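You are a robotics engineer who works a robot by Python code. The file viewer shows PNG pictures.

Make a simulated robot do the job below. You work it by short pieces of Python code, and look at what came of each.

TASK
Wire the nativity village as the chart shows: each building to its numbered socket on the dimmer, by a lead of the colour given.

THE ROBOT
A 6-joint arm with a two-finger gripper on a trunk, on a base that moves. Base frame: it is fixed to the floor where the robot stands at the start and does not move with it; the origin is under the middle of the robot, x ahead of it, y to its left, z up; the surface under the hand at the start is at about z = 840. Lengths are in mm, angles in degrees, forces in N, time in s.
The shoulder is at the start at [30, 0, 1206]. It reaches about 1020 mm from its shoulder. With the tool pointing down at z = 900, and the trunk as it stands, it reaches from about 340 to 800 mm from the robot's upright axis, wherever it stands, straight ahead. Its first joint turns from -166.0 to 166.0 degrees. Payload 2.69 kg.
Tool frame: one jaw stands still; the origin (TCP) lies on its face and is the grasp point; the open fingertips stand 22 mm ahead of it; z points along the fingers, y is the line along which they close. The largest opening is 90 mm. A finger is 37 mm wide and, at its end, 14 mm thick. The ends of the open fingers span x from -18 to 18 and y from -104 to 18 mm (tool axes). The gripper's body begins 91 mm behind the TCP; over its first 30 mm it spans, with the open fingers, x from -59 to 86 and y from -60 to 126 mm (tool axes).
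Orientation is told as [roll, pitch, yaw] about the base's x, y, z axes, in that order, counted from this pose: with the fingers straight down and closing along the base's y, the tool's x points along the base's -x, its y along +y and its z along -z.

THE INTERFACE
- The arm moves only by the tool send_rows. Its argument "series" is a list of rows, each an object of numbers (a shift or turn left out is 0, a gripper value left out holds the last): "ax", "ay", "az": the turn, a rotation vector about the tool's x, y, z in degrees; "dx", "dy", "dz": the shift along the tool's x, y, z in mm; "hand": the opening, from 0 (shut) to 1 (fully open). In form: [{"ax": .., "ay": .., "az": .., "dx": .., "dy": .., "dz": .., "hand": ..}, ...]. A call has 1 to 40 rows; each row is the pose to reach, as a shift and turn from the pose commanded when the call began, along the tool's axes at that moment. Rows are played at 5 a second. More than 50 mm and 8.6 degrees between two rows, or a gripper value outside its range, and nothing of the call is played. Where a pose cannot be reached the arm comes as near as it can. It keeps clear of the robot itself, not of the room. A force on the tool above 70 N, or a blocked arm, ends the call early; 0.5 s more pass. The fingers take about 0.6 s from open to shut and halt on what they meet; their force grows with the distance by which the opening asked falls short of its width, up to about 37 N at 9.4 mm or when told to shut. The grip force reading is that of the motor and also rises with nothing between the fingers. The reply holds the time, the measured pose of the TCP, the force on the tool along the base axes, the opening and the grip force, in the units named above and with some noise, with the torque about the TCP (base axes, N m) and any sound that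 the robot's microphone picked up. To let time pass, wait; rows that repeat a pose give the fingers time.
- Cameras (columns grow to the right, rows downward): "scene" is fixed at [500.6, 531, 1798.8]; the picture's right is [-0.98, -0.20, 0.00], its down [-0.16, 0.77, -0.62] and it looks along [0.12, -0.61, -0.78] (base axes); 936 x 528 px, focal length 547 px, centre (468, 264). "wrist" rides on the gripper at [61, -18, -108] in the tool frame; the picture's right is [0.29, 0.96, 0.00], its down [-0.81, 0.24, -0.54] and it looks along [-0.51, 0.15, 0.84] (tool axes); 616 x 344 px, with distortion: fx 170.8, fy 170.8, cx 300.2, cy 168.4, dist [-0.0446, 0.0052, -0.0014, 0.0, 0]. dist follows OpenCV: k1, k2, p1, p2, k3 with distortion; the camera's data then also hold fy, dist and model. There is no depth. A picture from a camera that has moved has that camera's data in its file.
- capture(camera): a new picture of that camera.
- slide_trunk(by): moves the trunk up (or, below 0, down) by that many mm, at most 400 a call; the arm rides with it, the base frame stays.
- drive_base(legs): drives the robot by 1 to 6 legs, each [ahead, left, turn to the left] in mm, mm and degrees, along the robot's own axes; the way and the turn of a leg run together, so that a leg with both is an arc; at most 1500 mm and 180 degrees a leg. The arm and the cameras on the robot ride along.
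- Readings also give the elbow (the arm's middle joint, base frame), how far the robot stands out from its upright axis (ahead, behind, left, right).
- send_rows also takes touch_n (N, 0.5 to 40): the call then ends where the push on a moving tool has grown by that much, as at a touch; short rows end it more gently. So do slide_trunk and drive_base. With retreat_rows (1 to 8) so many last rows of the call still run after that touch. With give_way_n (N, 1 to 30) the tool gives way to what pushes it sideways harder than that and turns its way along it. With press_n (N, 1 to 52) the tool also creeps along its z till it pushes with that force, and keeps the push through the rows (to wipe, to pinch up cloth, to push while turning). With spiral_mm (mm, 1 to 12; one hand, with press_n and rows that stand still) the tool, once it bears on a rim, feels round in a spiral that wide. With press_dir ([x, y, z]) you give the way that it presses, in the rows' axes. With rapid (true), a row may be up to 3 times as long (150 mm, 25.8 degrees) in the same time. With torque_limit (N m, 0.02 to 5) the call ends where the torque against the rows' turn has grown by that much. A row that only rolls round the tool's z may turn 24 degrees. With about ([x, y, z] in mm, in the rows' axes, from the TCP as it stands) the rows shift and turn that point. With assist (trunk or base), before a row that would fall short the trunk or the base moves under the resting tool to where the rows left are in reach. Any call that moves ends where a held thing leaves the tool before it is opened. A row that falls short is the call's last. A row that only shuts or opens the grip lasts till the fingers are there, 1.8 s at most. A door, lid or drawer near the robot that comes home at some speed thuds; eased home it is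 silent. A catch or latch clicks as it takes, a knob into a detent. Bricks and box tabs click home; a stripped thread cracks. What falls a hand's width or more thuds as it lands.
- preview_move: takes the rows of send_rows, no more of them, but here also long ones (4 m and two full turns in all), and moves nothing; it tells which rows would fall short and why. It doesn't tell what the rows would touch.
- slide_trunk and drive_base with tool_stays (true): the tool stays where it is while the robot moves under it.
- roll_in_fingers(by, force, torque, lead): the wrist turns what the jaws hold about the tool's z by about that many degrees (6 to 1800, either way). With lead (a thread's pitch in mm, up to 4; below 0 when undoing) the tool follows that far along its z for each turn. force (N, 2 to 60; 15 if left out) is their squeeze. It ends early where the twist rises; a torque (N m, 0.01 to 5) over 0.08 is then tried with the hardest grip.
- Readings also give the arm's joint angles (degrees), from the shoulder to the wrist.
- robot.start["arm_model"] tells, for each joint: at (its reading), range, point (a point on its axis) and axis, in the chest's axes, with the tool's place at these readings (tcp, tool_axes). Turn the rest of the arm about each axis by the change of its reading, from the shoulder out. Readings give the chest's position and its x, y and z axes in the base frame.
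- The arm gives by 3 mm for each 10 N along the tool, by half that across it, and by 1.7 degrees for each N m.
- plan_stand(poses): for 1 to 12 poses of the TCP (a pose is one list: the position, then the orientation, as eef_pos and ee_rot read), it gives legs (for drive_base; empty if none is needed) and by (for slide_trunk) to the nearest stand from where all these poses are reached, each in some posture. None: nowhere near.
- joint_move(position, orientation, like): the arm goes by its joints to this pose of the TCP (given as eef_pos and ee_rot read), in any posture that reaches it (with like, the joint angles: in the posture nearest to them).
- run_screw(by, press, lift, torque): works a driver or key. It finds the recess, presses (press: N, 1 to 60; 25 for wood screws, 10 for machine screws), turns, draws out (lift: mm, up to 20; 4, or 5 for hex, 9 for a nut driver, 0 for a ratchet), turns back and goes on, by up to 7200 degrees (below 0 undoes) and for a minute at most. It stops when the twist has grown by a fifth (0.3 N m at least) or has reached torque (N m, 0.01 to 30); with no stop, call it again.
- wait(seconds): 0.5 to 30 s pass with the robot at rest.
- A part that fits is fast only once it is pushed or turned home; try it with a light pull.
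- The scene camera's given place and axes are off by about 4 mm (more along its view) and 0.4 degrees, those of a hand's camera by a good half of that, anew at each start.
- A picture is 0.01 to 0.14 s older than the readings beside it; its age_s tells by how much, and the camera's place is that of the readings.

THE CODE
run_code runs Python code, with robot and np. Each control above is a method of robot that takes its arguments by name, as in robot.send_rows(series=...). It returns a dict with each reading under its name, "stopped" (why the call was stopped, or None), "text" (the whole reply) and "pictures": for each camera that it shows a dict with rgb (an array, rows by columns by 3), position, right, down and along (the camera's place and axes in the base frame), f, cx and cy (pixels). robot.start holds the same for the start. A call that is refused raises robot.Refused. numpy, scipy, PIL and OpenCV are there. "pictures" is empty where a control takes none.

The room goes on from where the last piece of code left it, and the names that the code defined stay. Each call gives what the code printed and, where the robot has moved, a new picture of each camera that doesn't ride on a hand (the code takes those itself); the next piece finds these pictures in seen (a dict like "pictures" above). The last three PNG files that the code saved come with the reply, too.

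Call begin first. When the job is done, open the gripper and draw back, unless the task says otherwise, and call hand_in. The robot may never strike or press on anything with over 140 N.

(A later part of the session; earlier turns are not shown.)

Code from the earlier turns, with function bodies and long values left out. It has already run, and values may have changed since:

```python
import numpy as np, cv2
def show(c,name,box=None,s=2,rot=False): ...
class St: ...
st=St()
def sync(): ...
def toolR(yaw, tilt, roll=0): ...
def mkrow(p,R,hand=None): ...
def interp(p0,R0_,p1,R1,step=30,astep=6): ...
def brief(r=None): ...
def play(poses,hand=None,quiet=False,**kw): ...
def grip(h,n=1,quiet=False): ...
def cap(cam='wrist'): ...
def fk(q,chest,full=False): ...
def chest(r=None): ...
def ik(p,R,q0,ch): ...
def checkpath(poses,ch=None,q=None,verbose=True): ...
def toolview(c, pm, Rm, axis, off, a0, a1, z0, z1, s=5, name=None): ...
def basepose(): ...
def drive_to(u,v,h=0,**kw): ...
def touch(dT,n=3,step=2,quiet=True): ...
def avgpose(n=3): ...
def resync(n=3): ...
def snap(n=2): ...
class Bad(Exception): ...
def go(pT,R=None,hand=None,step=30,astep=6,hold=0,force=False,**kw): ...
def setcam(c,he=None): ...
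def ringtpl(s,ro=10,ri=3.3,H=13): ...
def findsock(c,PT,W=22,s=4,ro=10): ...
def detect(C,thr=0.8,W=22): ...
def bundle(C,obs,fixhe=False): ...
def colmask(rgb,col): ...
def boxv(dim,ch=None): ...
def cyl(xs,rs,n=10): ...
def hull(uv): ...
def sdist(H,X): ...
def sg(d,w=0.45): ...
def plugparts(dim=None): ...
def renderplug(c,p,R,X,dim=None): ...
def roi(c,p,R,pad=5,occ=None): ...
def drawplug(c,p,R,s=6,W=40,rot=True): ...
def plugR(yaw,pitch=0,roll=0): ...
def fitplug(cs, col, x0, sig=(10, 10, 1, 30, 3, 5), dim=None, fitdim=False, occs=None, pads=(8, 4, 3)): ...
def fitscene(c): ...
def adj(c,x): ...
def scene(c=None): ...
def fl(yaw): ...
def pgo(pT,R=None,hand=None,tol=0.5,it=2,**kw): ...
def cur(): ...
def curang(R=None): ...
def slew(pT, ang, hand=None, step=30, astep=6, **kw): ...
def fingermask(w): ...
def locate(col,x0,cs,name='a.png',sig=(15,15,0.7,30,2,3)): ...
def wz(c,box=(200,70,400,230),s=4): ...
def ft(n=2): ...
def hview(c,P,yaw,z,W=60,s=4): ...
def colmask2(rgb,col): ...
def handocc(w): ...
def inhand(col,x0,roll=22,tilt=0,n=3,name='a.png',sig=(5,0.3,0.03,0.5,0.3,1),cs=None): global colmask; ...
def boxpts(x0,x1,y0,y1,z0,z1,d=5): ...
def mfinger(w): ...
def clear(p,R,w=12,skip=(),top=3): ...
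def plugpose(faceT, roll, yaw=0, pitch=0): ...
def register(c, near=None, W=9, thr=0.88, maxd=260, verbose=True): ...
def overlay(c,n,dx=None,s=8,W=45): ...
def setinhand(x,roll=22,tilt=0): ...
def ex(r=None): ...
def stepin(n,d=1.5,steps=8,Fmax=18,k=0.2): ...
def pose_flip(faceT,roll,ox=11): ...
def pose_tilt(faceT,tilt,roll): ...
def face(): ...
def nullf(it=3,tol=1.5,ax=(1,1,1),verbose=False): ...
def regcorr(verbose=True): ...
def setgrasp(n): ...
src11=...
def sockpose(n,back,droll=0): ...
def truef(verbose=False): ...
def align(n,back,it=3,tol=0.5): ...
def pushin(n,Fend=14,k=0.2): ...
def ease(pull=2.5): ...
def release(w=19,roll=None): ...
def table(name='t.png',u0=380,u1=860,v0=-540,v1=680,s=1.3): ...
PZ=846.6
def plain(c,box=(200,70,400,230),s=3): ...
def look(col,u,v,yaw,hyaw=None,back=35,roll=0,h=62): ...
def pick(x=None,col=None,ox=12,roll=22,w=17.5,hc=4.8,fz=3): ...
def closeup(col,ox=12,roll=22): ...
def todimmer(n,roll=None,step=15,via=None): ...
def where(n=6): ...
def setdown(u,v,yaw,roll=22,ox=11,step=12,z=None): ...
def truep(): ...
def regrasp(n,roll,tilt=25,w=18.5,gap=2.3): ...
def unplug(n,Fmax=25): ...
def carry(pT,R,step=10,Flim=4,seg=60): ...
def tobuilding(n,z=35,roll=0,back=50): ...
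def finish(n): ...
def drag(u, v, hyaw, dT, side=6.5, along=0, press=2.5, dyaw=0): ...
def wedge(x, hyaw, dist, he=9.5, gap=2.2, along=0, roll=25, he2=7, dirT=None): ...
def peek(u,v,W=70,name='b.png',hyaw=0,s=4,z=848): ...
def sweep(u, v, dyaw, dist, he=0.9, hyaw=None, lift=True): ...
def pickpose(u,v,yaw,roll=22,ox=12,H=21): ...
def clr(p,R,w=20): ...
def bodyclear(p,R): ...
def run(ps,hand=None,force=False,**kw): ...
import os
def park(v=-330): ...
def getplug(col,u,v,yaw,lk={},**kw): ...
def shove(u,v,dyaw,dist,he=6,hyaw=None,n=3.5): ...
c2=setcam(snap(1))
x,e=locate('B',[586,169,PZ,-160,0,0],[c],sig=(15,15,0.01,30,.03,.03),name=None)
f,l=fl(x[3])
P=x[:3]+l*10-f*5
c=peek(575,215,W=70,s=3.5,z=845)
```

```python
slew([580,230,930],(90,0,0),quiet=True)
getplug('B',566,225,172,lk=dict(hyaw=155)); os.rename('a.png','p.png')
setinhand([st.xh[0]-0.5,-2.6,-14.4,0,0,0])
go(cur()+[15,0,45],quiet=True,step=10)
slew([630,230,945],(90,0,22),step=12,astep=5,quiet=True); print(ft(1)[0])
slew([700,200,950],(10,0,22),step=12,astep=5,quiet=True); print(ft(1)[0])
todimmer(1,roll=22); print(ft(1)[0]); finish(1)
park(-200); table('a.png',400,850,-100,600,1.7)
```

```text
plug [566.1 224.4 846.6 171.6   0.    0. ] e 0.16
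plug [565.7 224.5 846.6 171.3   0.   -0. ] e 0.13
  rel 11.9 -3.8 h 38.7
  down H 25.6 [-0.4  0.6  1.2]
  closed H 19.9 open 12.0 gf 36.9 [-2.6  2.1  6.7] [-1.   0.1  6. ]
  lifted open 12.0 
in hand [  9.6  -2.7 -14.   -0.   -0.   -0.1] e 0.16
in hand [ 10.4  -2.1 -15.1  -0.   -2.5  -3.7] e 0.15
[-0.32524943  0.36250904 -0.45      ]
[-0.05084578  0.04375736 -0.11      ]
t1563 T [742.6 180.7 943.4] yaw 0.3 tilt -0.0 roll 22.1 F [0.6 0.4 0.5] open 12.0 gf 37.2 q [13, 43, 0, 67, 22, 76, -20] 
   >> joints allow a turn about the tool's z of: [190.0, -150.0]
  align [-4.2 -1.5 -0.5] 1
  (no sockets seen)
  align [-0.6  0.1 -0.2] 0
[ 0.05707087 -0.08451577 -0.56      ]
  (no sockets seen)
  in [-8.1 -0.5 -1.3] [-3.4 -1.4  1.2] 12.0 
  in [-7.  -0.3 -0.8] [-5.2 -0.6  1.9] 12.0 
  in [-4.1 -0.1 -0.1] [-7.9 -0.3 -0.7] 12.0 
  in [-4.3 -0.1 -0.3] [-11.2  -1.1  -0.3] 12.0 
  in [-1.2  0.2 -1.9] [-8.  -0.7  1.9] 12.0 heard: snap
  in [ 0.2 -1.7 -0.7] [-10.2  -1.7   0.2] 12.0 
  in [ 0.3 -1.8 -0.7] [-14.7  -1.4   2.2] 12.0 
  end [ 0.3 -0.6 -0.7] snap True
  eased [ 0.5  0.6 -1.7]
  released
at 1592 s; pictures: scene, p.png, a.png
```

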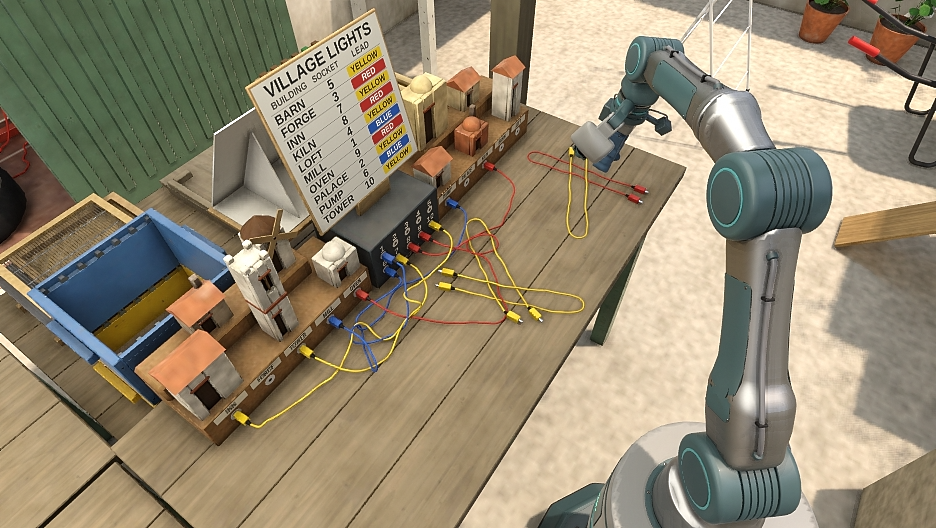

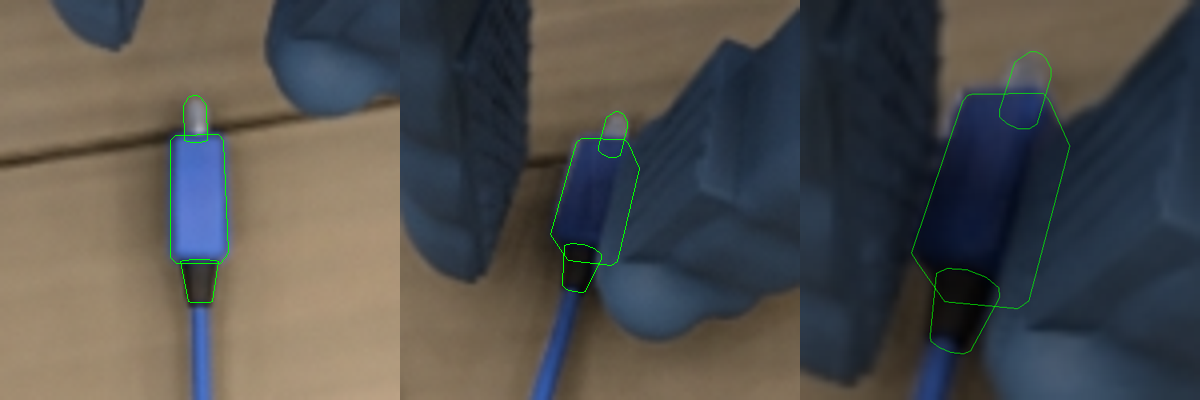

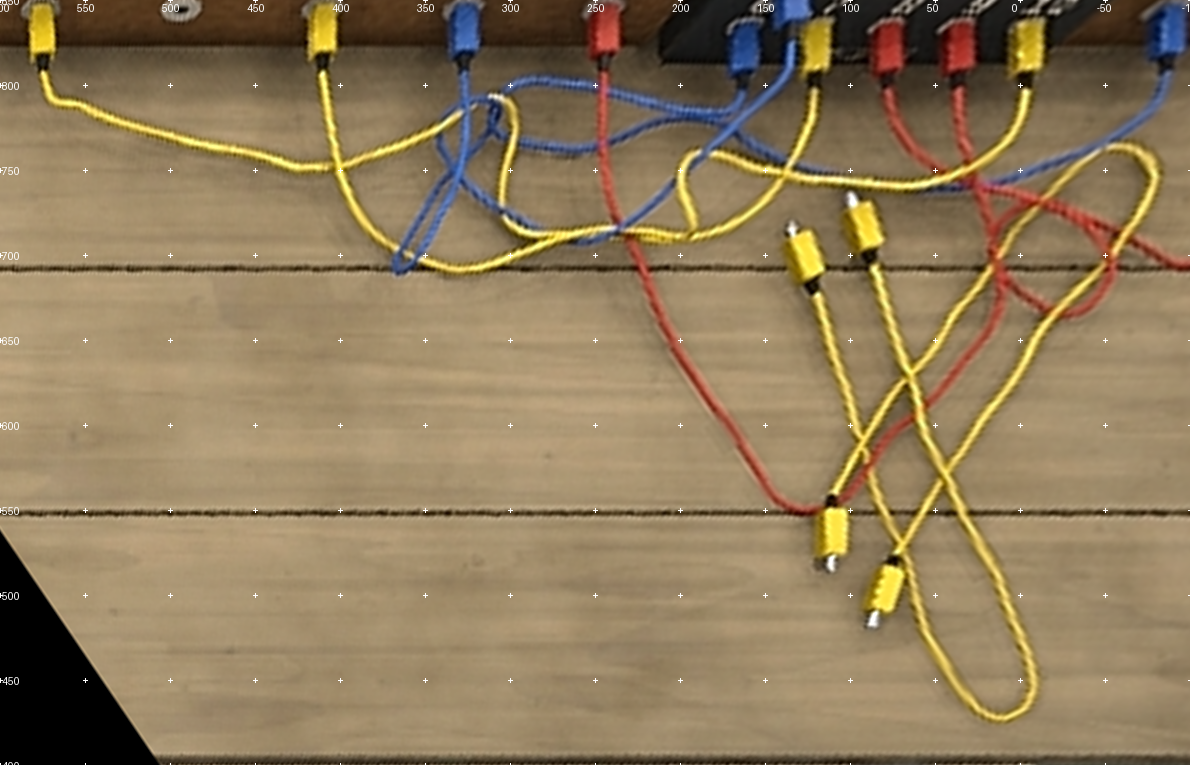

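```python
slew([560,130,1000],(0,0,0),quiet=True); drive_to(60,40,0); resync(1)
getplug('Y',715,93,19,lk=dict(back=10,h=70)); os.rename('a.png','p.png')
go(cur()+[-20,0,50],quiet=True,step=10)
slew([620,-80,925],(-40,0,22),step=12,astep=5,quiet=True); print(ft(1)[0])
slew([500,-200,900],(-80,0,22),step=12,astep=5,quiet=True); print(ft(1)[0])
setdown(468,-245,-86)
park(-330); table('a.png',390,850,-520,200,1.6)
```

```text
t1598 T [ 559.8  -76.8 1000. ] yaw 0.5 tilt -0.0 roll -0.3 F [-0.9  0.9  0.6] open 18.8 gf 0.0 q [14, 13, 0, 104, 0, 63, -14] 
base [59.3 42. ] -0.24 [71.4, 13.6, -23.1] chest z 988.4
plug [713.7  95.2 846.6  13.6   0.   -0. ] e 0.20
plug [714.2  94.5 846.6  16.5   0.   -0. ] e 0.19
  rel 13.5 -3.7 h 38.6
plug [713.4  93.6 846.6  15.8   0.   -0. ] e 0.19
  rel 11.2 -4.2 h 36.6
  down H 23.2 [ 1.4 -0.   1.5]
  closed H 22.6 open 11.5 gf 36.7 [ 0.1 -0.1  0.4] [0.3 0.2 0.4]
  lifted open 11.5 
in hand [ 14.1  -2.6 -14.   -0.    0.    0.3] e 0.34
in hand [ 7.4 -7.6 -5.3 -0.   6.8 -5. ] e 0.30
Traceback (most recent call last):
  File "code82", line 2, in <module>
    getplug('Y',715,93,19,lk=dict(back=10,h=70)); os.rename('a.png','p.png')
    ~~~~~~~^^^^^^^^^^^^^^^^^^^^^^^^^^^^^^^^^^^^^
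  File "code68", line 7, in getplug
    if abs(x2[4])>4.5: raise Bad('plug pitched')
                       ^^^^^^^^^^^^^^^^^^^^^^^^^
Bad: plug pitched
at 1615 s; pictures: scene, a.png
```

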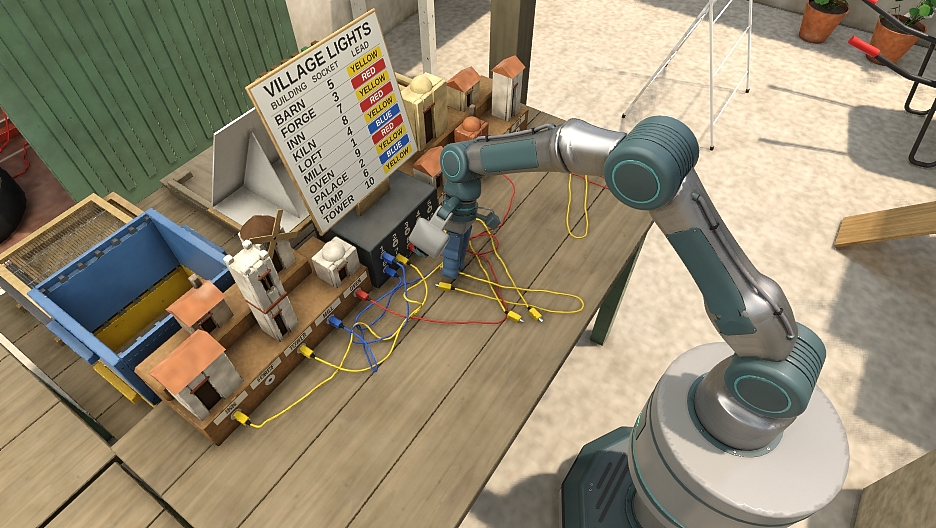

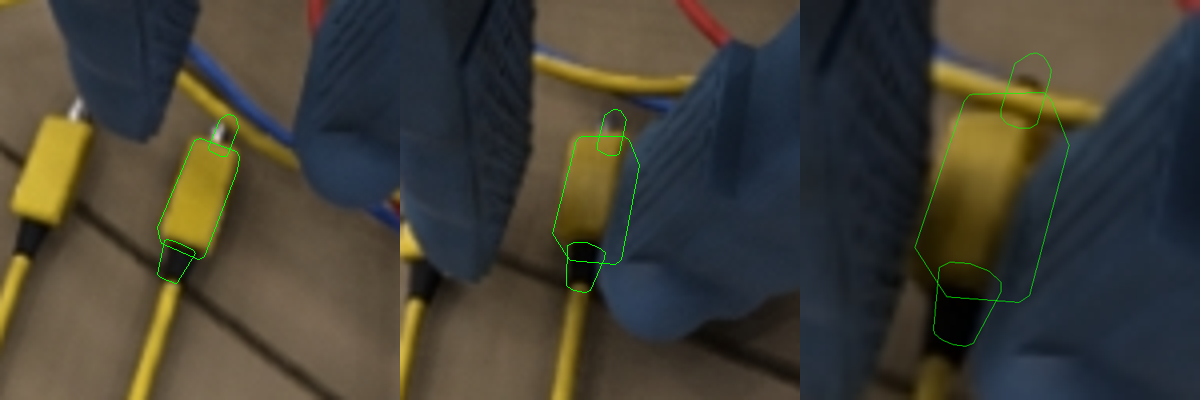

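```python
f,l=fl(st.x[3]); go(cur()-f*45,quiet=True,step=5); print(ft(1)[0],st.r['opening'])
inhand('Y',[12,-2.7,-14,0,0,0],sig=(5,1,1,0.05,20,20),name='h.png')
```

```text
[-0.19670364 -0.12572858  0.13      ] 11.5
in hand [ 11.4  -2.2 -14.9   0.    1.   -0.1] e 0.22
at 1618 s; pictures: scene, h.png
```

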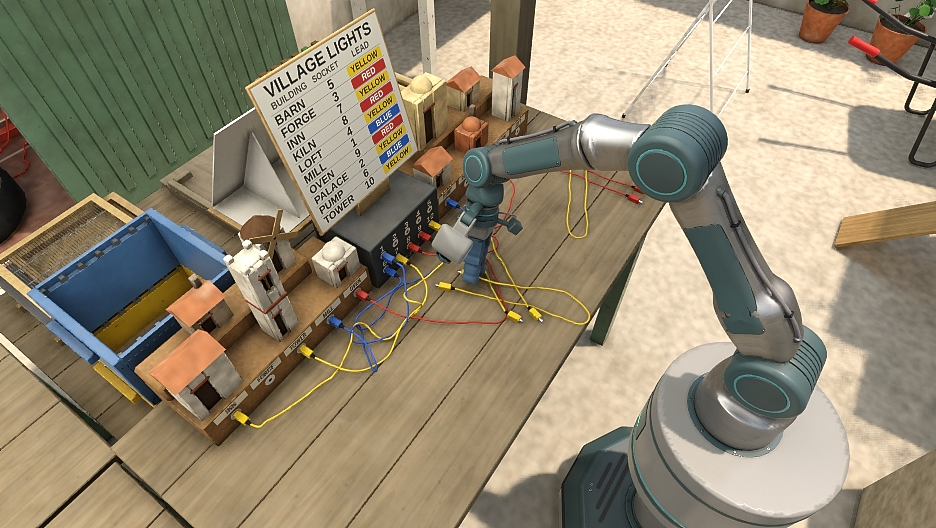

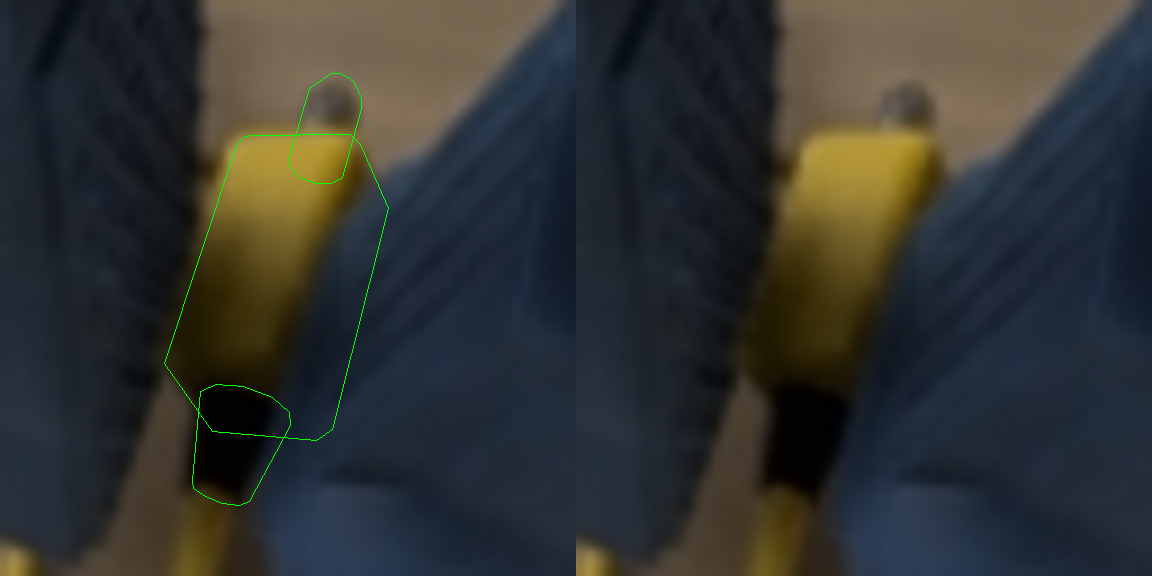

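```python
go(cur()+[0,0,50],quiet=True,step=10)
slew([650,-100,930],(-25,0,22),step=12,astep=5,quiet=True); print(ft(1)[0])
slew([570,-200,920],(-55,0,22),step=12,astep=5,quiet=True); print(ft(1)[0])
slew([480,-250,895],(-80,0,22),step=12,astep=5,quiet=True); print(ft(1)[0])
setdown(472,-268,-84)
park(-400); table('a.png',390,850,-520,200,1.6)
```

```text
[-0.03067104 -0.05620754 -0.07      ]
[-0.03816841 -0.16775927 -0.59      ]
[-0.2244212   0.32883905 -0.63      ]
  set down H 22.4 True
at 1642 s; pictures: scene, a.png
```

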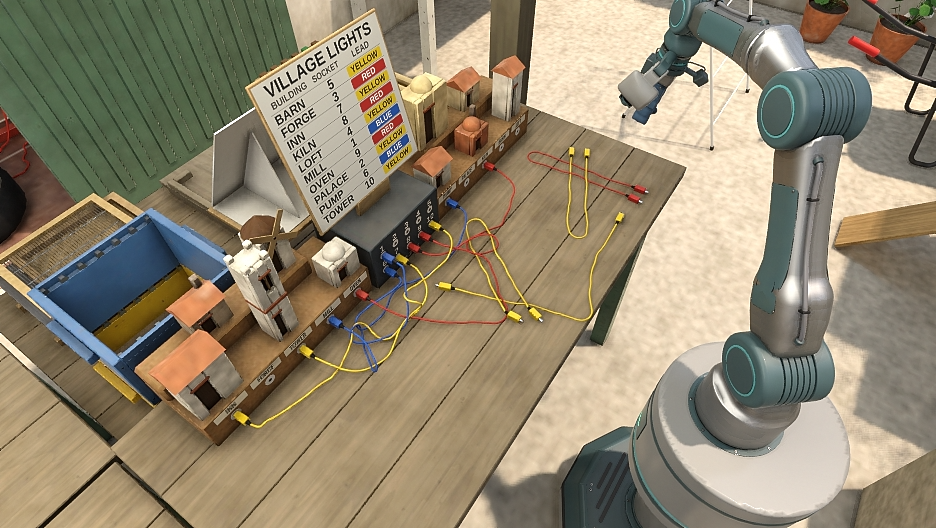

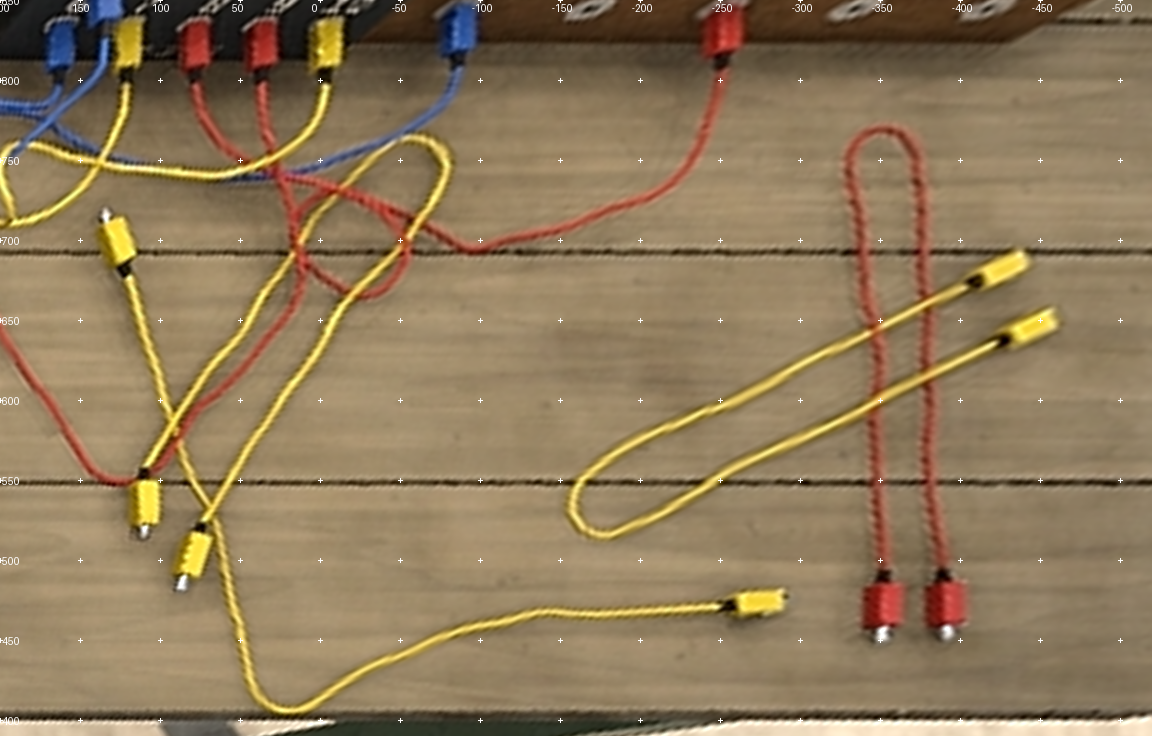

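```python
slew([560,0,980],(0,0,0),quiet=True); c=peek(520,90,W=70,s=4.5,z=845)
xa,e=locate('Y',[503,80,PZ,160,0,0],[c],sig=(15,15,0.01,30,.03,.03),name=None)
xb,e=locate('Y',[535,110,PZ,178,0,0],[c],sig=(15,15,0.01,30,.03,.03),name=None)
```

```text
plug [502.8  81.6 846.6 161.4   0.    0. ] e 0.30
plug [535.2 111.9 846.6 181.7   0.    0. ] e 0.22
at 1648 s; pictures: scene, b.png
```

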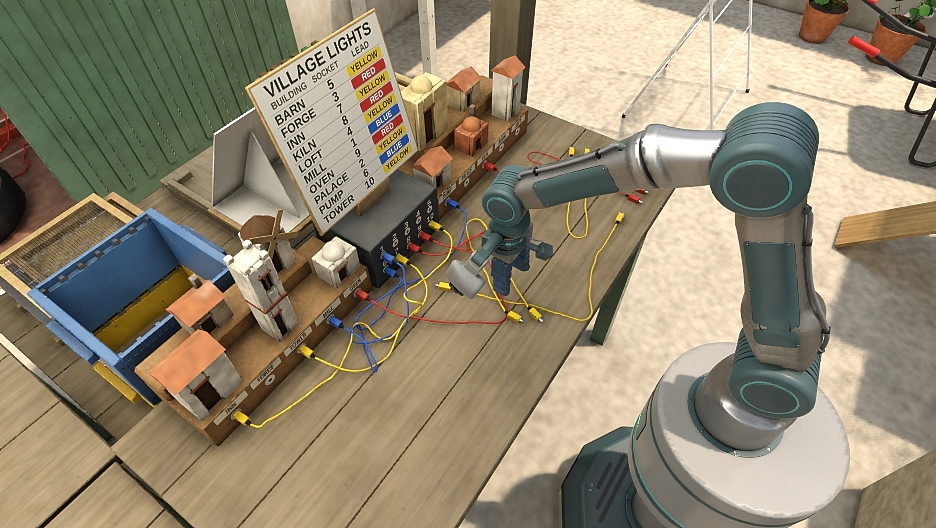

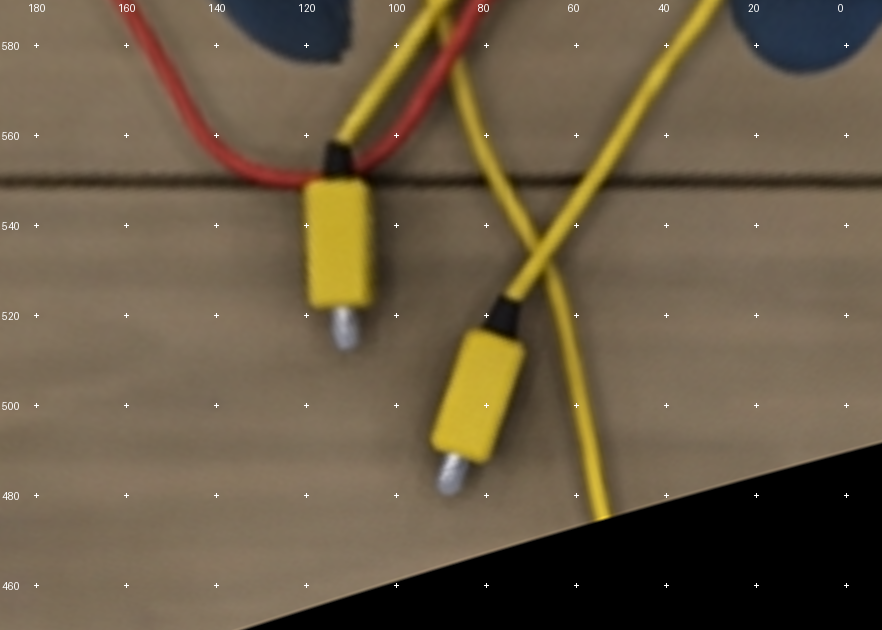

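```python
slew([540,100,925],(90,0,0),quiet=True)
f,l=fl(xb[3]); P=xb[:3]+l*9.5-f*4
shove(P[0],P[1],105,62,he=6.5,hyaw=178)
f,l=fl(xa[3]); P=xa[:3]+l*9.5-f*1
shove(P[0],P[1],92,36,he=6.5,hyaw=162)
c=peek(520,125,W=65,s=4,z=845)
```

```text
Traceback (most recent call last):
  File "code86", line 3, in <module>
    shove(P[0],P[1],105,62,he=6.5,hyaw=178)
    ~~~~~^^^^^^^^^^^^^^^^^^^^^^^^^^^^^^^^^^
  File "code71", line 5, in shove
    slew([u,v,920],(hyaw,0,0),hand=0.04,quiet=True)
    ~~~~^^^^^^^^^^^^^^^^^^^^^^^^^^^^^^^^^^^^^^^^^^^
  File "code63", line 16, in run
    raise Bad('path err %.1f margins %s end %s maxstep %.0f'%(e,np.round(m),np.round(Q[-1]),np.abs(np.diff(Q,axis=0)).max()))
Bad: path err 0.0 margins [156.  99.  32. 164.  65.   1.] end [  -8.   15.    0.  115.    0.   50. -171.] maxstep 6
at 1652 s; pictures: scene
```

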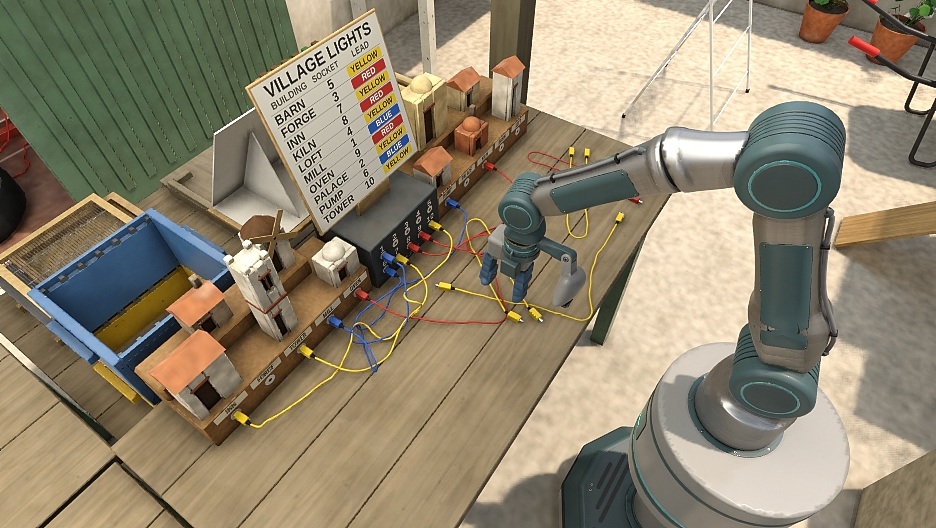

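```python
go(cur()+[0,0,20],quiet=True); drive_to(60,-20,0); resync(2)
f,l=fl(xb[3]); P=xb[:3]+l*10-f*4
shove(P[0],P[1],105,62,he=6.5,hyaw=178)
f,l=fl(xa[3]); P=xa[:3]+l*10-f*1
shove(P[0],P[1],92,36,he=6.5,hyaw=162)
c=peek(520,125,W=65,s=4,z=845)
```

```text
t1654 T [542.7  38.6 945.5] yaw 90.0 tilt 0.1 roll -0.4 F [-0.2  0.7  0.3] open 53.7 gf 0.0 q [-8, 13, 0, 113, 0, 53, -82] 
base [ 59.9 -20.5] -0.1 [45.4, -41.8, -22.7] chest z 988.6
  tip h 6.9 False
  shoved None 
  tip h 7.1 False
  shoved None
at 1688 s; pictures: scene, b.png
```

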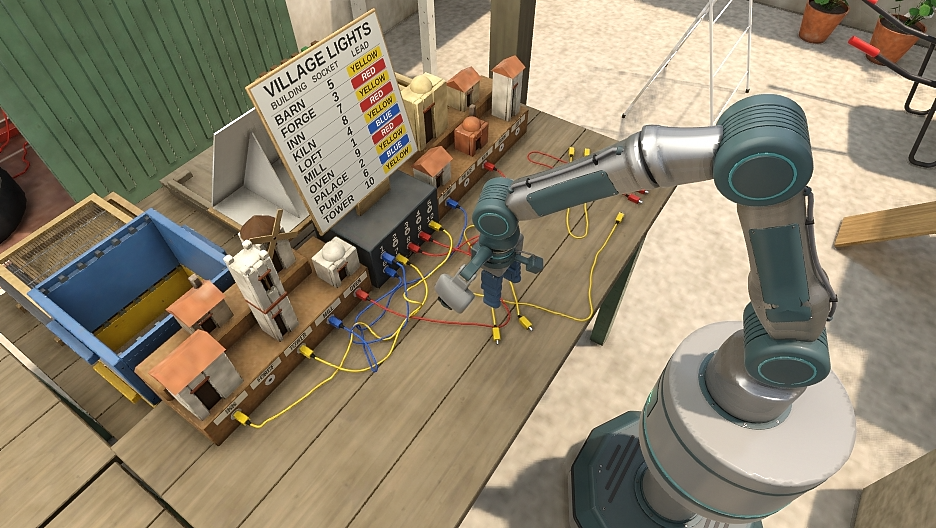

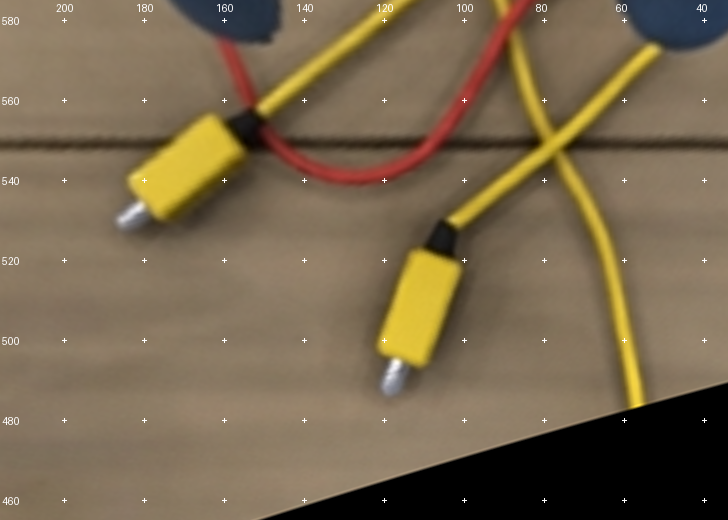

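```python
slew([540,110,925],(90,0,0),quiet=True)
x=look('Y',508,111,162,hyaw=155); pick(ox=3); os.remove('h.png')
go(cur()+[0,0,15],quiet=True)
setdown(478,140,135,ox=3)
c=peek(510,150,W=65,s=4,z=845)
```

```text
plug [508.2 110.8 846.6 160.1   0.    0. ] e 0.25
plug [507.  108.8 846.6 157.4   0.   -0. ] e 0.14
  rel 2.9 -1.8 h 39.5
plug [507.8 111.  846.6 157.8   0.   -0. ] e 0.15
  rel 2.8 -3.3 h 38.4
  down H 24.5 [-0.3  1.2  2.6]
  closed H 21.2 open 12.1 gf 33.3 [-0.1 -0.6  2.8] [ 0.3 -0.8  3.7]
  lifted open 12.1 
in hand [  3.3  -2.6 -14.   -0.    0.    0. ] e 0.21
  set down H 20.8 True
at 1724 s; pictures: scene, a.png, b.png
```

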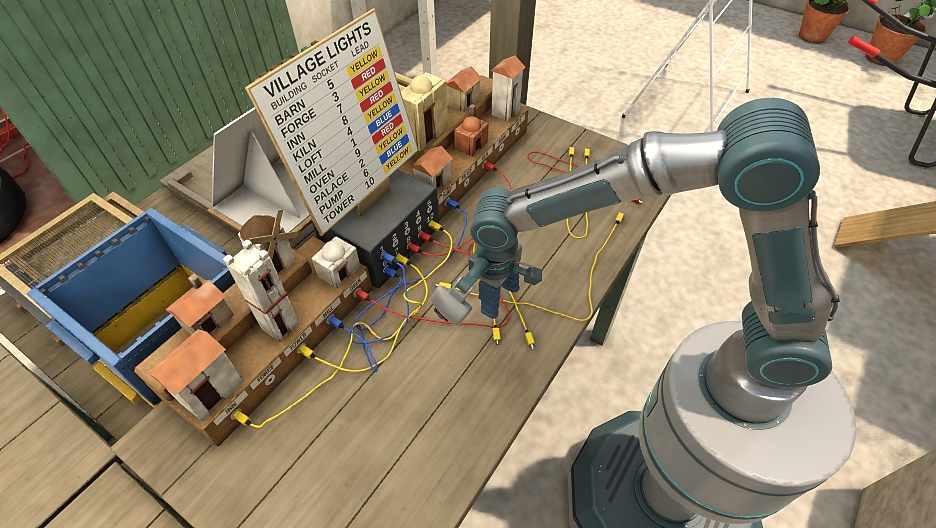

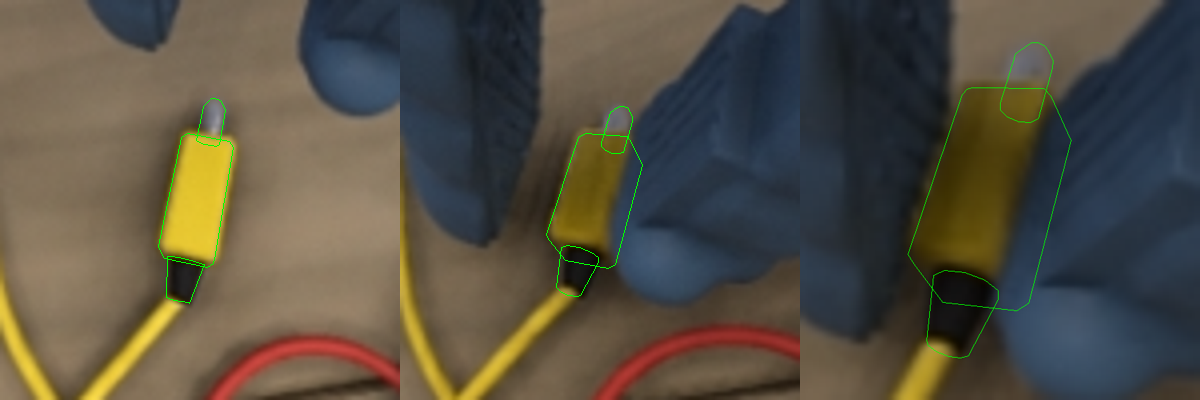

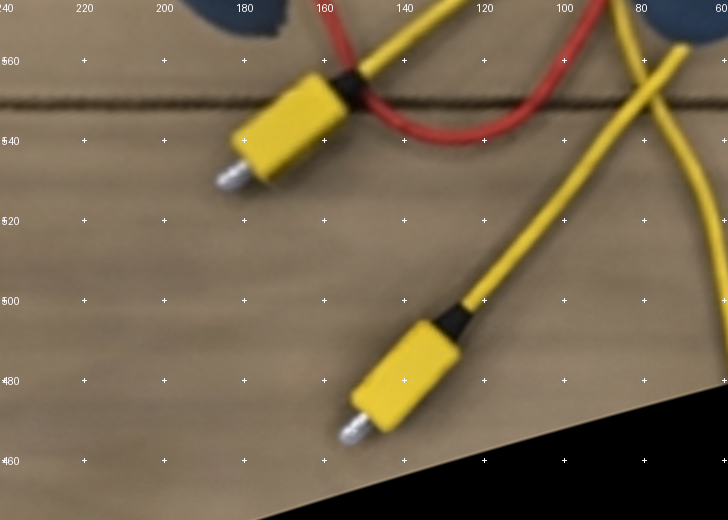

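```python
src11=src11.replace("Y*2.5","Y*2.0"); open('ops2.py','w').write(src11); exec(src11)
slew([520,130,925],(90,0,0),quiet=True)
getplug('Y',481,140,134); os.rename('a.png','p.png')
go(cur()+[0,0,55],quiet=True,step=10)
slew([570,70,965],(60,0,20),step=12,astep=5,quiet=True); print(ft(1)[0])
slew([690,110,965],(10,0,18),step=12,astep=5,quiet=True); print(ft(1)[0])
todimmer(2,roll=18); print(ft(1)[0]); finish(2)
regrasp(2,-4); unplug(2); tobuilding('PALACE',z=20); 
show(st.c,'b.png',rot=True,s=1.6)
```

```text
plug [480.7 138.7 846.6 136.3   0.   -0. ] e 0.23
plug [480.6 139.4 846.6 135.5   0.   -0. ] e 0.11
  rel 12.9 -3.8 h 39.3
  down H 25.2 [-0.3  1.   1.5]
  closed H 20.6 open 11.9 gf 34.0 [-0.4 -1.   6.2] [-1.  -0.6  6.6]
  lifted open 11.9 
in hand [ 11.5  -2.7 -14.    0.    0.    0.2] e 0.16
in hand [ 11.7  -2.5 -14.2  -0.    0.8   1.6] e 0.16
[-0.23273644 -0.19502243  0.03      ]
[-0.60710498  0.10355451 -0.46      ]
t1753 T [741.7 143.5 944.6] yaw -0.1 tilt -0.2 roll 18.1 F [-0.1 -0.4  0.4] open 11.9 gf 33.6 q [-8, 40, 0, 71, 19, 67, 1] 
   >> joints allow a turn about the tool's z of: [170.0, -170.0]
  align [-3.8 -1.7  0.2] 1
  align [ 0.5  0.7 -0. ] 1
  align [ 0.  -0.6 -0.4] 2
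[ 0.07892682  0.17398436 -0.42      ]
  in [-9.1 -1.3  0.3] [-2.2 -2.5 -1.3] 11.9 
  in [-7.  -0.7 -0. ] [-3.6 -2.1 -1.6] 11.9 
  in [-6.1 -0.4 -0.7] [-7.1 -0.9 -0.9] 11.9 
  in [-4.4 -1.2 -0.9] [-9.7 -0.5  1.9] 11.9 
  in [-1.9 -0.4  0.5] [-7.6  0.4  1. ] 11.9 
  in [-0.1 -1.6 -0.7] [-8.   1.4 -0.3] 11.9 heard: snap
  in [ 0.  -1.6 -0.7] [-12.   -0.6  -0.6] 11.9 
  in [ 0.1 -1.8 -0.6] [-19.4  -1.7   2.3] 11.9 
  end [-0.2 -0.9 -1. ] snap True
  eased [ 1.3  1.4 -1.6]
  released 
regrasp [-0.9  0.2  0. ] open 11.4 33.0 F [ 2.7 -0.1  0.2] pl [-14.8  -6.2   9. ] 2
  out ['0.1/4.4', '-2.7/8.4', '-8.0/0.1heard: pop', '-10.3/-0.2'] 11.4
  carry ['0.1', '0.4', '0.2', '0.3', '0.4']
  align [-3.6 -2.  -1.2] 3
  align [0.  0.5 0.4] 3
at 1815 s; pictures: scene, p.png, a.png, b.png
```

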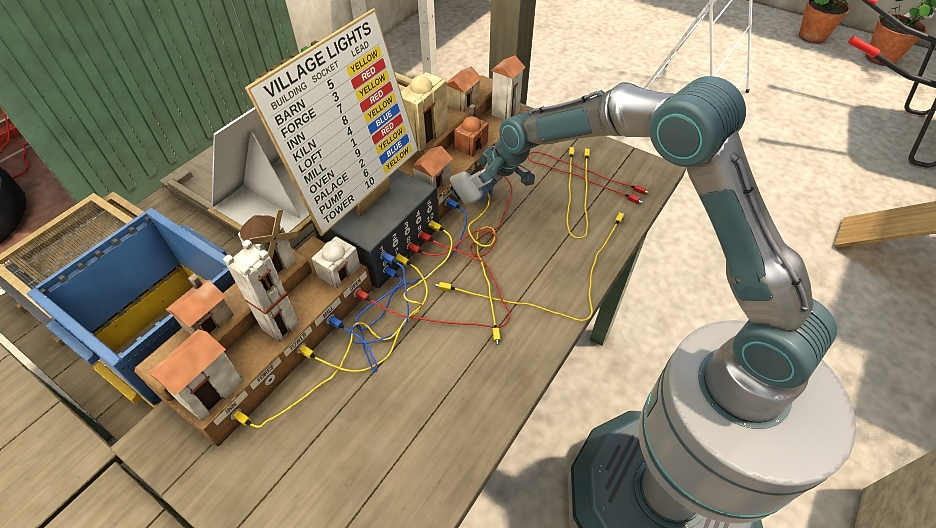

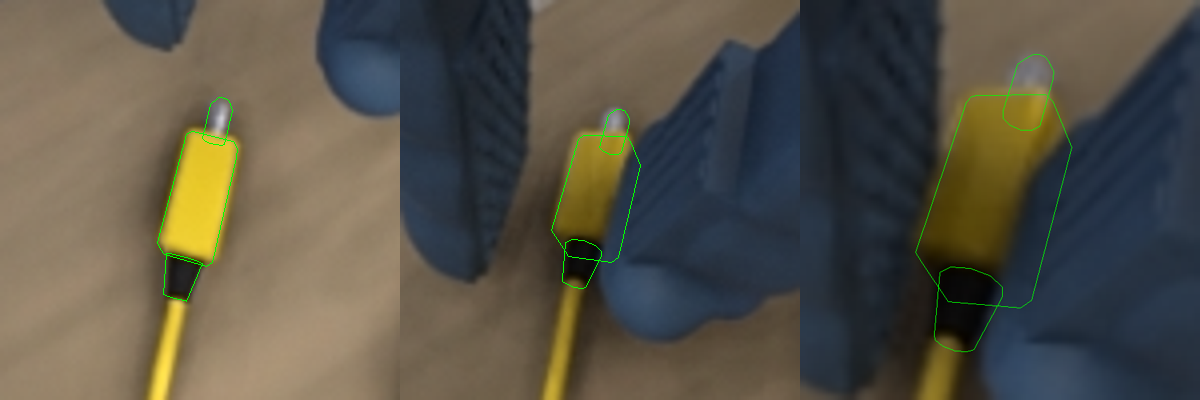

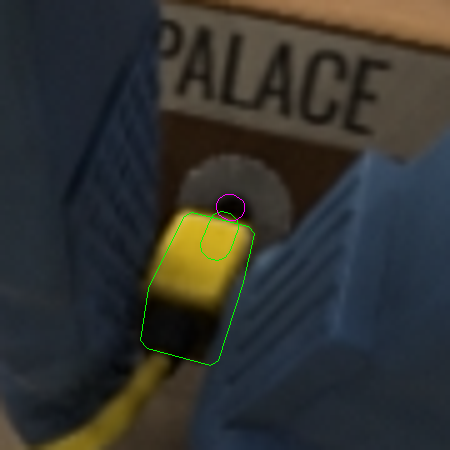

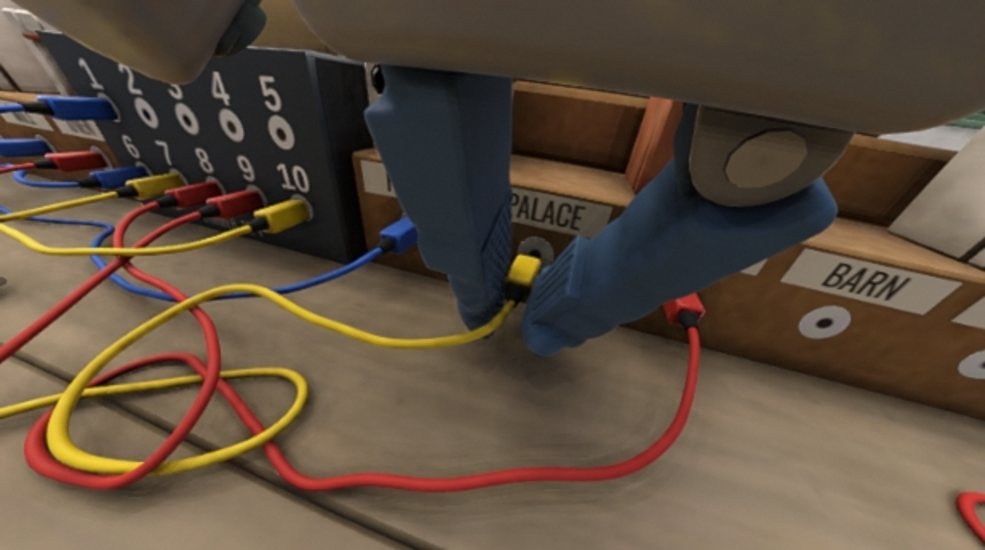

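```python
finish('PALACE')
go(np.r_[700,cur()[1],960],quiet=True); slew([560,130,950],(60,0,0),quiet=True)
x=look('Y',543,169,127); pick(ox=3); os.remove('h.png')
go(cur()+[0,0,15],quiet=True)
setdown(515,205,125,ox=3)
c=peek(540,180,W=65,s=3.5,z=845)
```

```text
in [-5.8 -1.9 -0.6] [-2.7 -1.  -0.2] 11.4 
  in [-5.  -0.7 -1.5] [-4.9 -2.  -0.2] 11.4 
  in [-3.  -1.1 -0.1] [-7.1 -0.1  1.6] 11.4 
  in [-1.7 -0.1 -0.9] [-8.1  0.5 -0.6] 11.4 
  in [ 0.6 -1.8 -1.2] [-8.  -1.2  0.7] 11.4 heard: snap
  in [ 1.4 -1.5 -0.4] [-10.7  -0.2   0.4] 11.4 
  in [ 1.6 -1.6 -0.4] [-17.7   0.8   1.2] 11.4 
  end [ 0.5 -0.6  0.4] snap True
  eased [ 1.5  0.6 -4. ]
  released 
plug [541.7 167.7 846.6 126.7   0.   -0. ] e 0.25
plug [541.4 168.1 846.6 125.3   0.   -0. ] e 0.12
  rel 3.6 -2.4 h 39.3
plug [541.  167.1 846.6 125.5   0.    0. ] e 0.10
  rel 3.0 -4.5 h 39.5
  down H 24.3 [0.8 0.1 1. ]
  closed H 22.3 open 12.1 gf 33.6 [-0.7 -1.   2.9] [-0.6 -1.3  3.7]
  lifted open 12.1 
in hand [  1.8  -2.4 -14.   -0.    0.    0.1] e 0.18
  set down H 21.1 True
at 1873 s; pictures: scene, a.png, b.png
```

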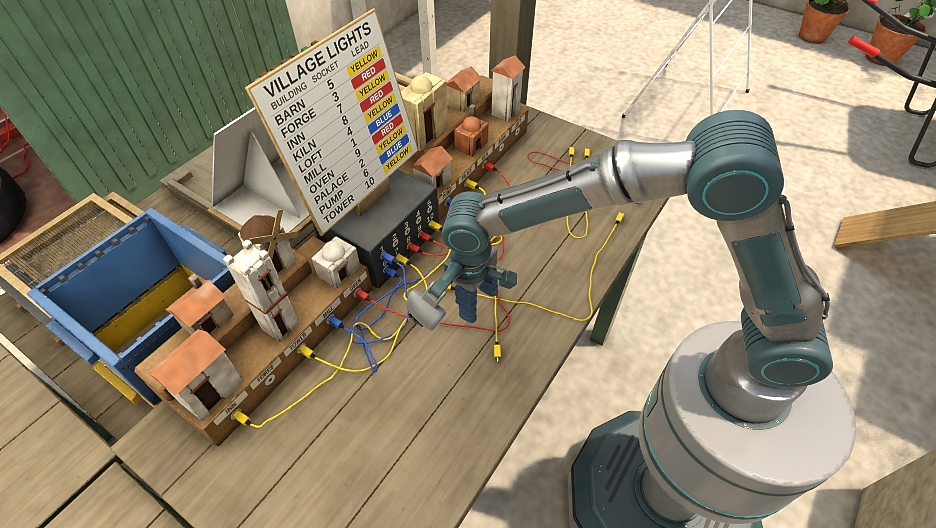

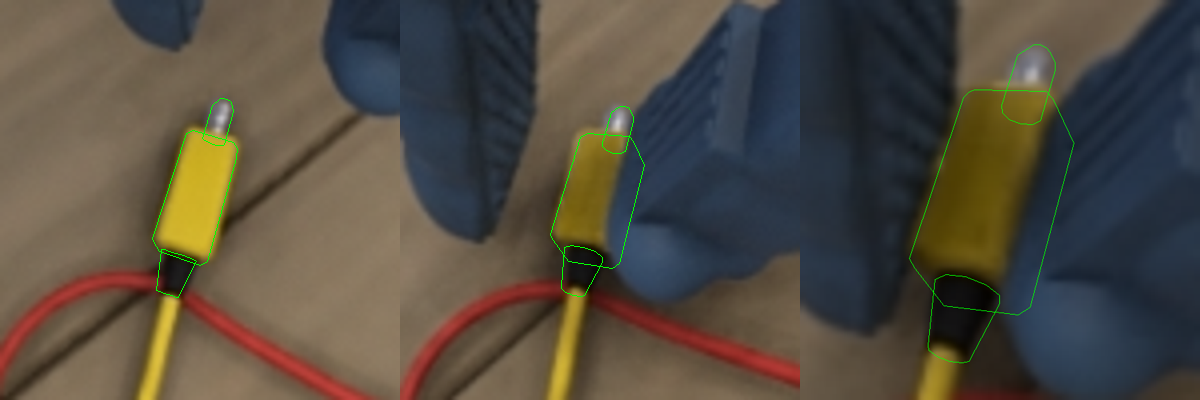

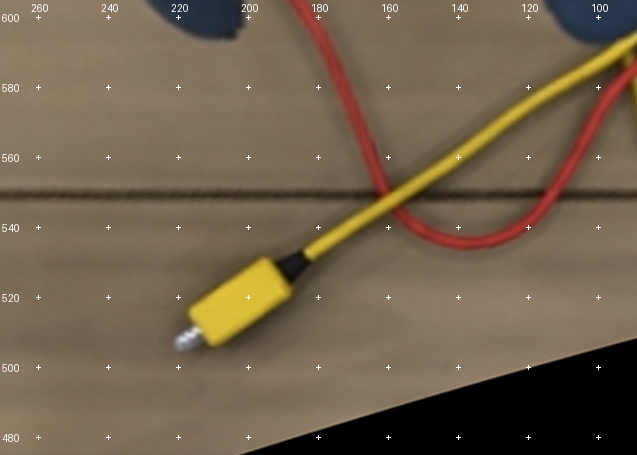

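```python
slew([540,190,925],(80,0,0),quiet=True)
getplug('Y',519,202,123); os.rename('a.png','p.png')
go(cur()+[0,0,55],quiet=True,step=10)
slew([600,110,975],(60,0,20),step=12,astep=5,quiet=True); print(ft(1)[0])
slew([700,90,975],(15,0,18),step=12,astep=5,quiet=True); print(ft(1)[0])
todimmer(2,roll=18); print(ft(1)[0]); finish(2)
park(-430); table('a.png',390,850,-520,620,1.4)
```

```text
plug [518.1 199.3 846.6 124.2   0.   -0. ] e 0.23
plug [518.9 200.8 846.6 123.    0.    0. ] e 0.11
  rel 12.0 -3.5 h 37.8
  down H 24.7 [-0.3  1.4  1.9]
  closed H 21.0 open 12.0 gf 33.4 [-0.1 -1.1  3.7] [ 0.  -0.1  3.6]
  lifted open 12.0 
in hand [ 11.5  -2.6 -14.   -0.    0.    0.2] e 0.14
in hand [ 11.5  -2.5 -14.   -0.    0.4   1.8] e 0.14
[0.01458579 0.01694859 0.31      ]
[0.0167214  0.11541402 0.03      ]
t1901 T [740.4 144.9 944.2] yaw 0.4 tilt -0.1 roll 18.2 F [-0.3 -0.  -0.1] open 12.0 gf 33.0 q [-8, 40, 0, 71, 20, 67, 0] 
   >> joints allow a turn about the tool's z of: [170.0, -170.0]
  align [-4.2  0.5  1.1] 1
  align [0.4 0.5 0.9] 1
  align [ 0.4 -0.4 -1.1] 2
[ 0.14885681  0.21410664 -0.12      ]
  in [-7.8 -1.8 -0.8] [-1.7 -1.5  0.7] 12.0 
  in [-7.  -0.2  0.3] [-4.4 -1.   0.6] 12.0 
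  in [-5.4 -0.7 -0.1] [-5.6 -1.4  1.3] 12.0 
  in [-4.8 -1.3  1.3] [-9.4 -1.1  1.5] 12.0 
  in [-2.1 -0.7 -0.6] [-7.4 -0.3  0.2] 12.0 
  in [-1.4 -0.9 -0.1] [-6.6 -0.7 -0.4] 12.0 heard: snap
  in [-1.1 -0.9 -0.1] [-12.   -1.4  -0.1] 12.0 
  in [-1.1 -0.9 -0. ] [-15.4   0.5   0.4] 12.0 
  end [-0.9 -0.5  0.1] snap True
  eased [ 1.7  1.3 -1.3]
  released
at 1932 s; pictures: scene, p.png, a.png
```

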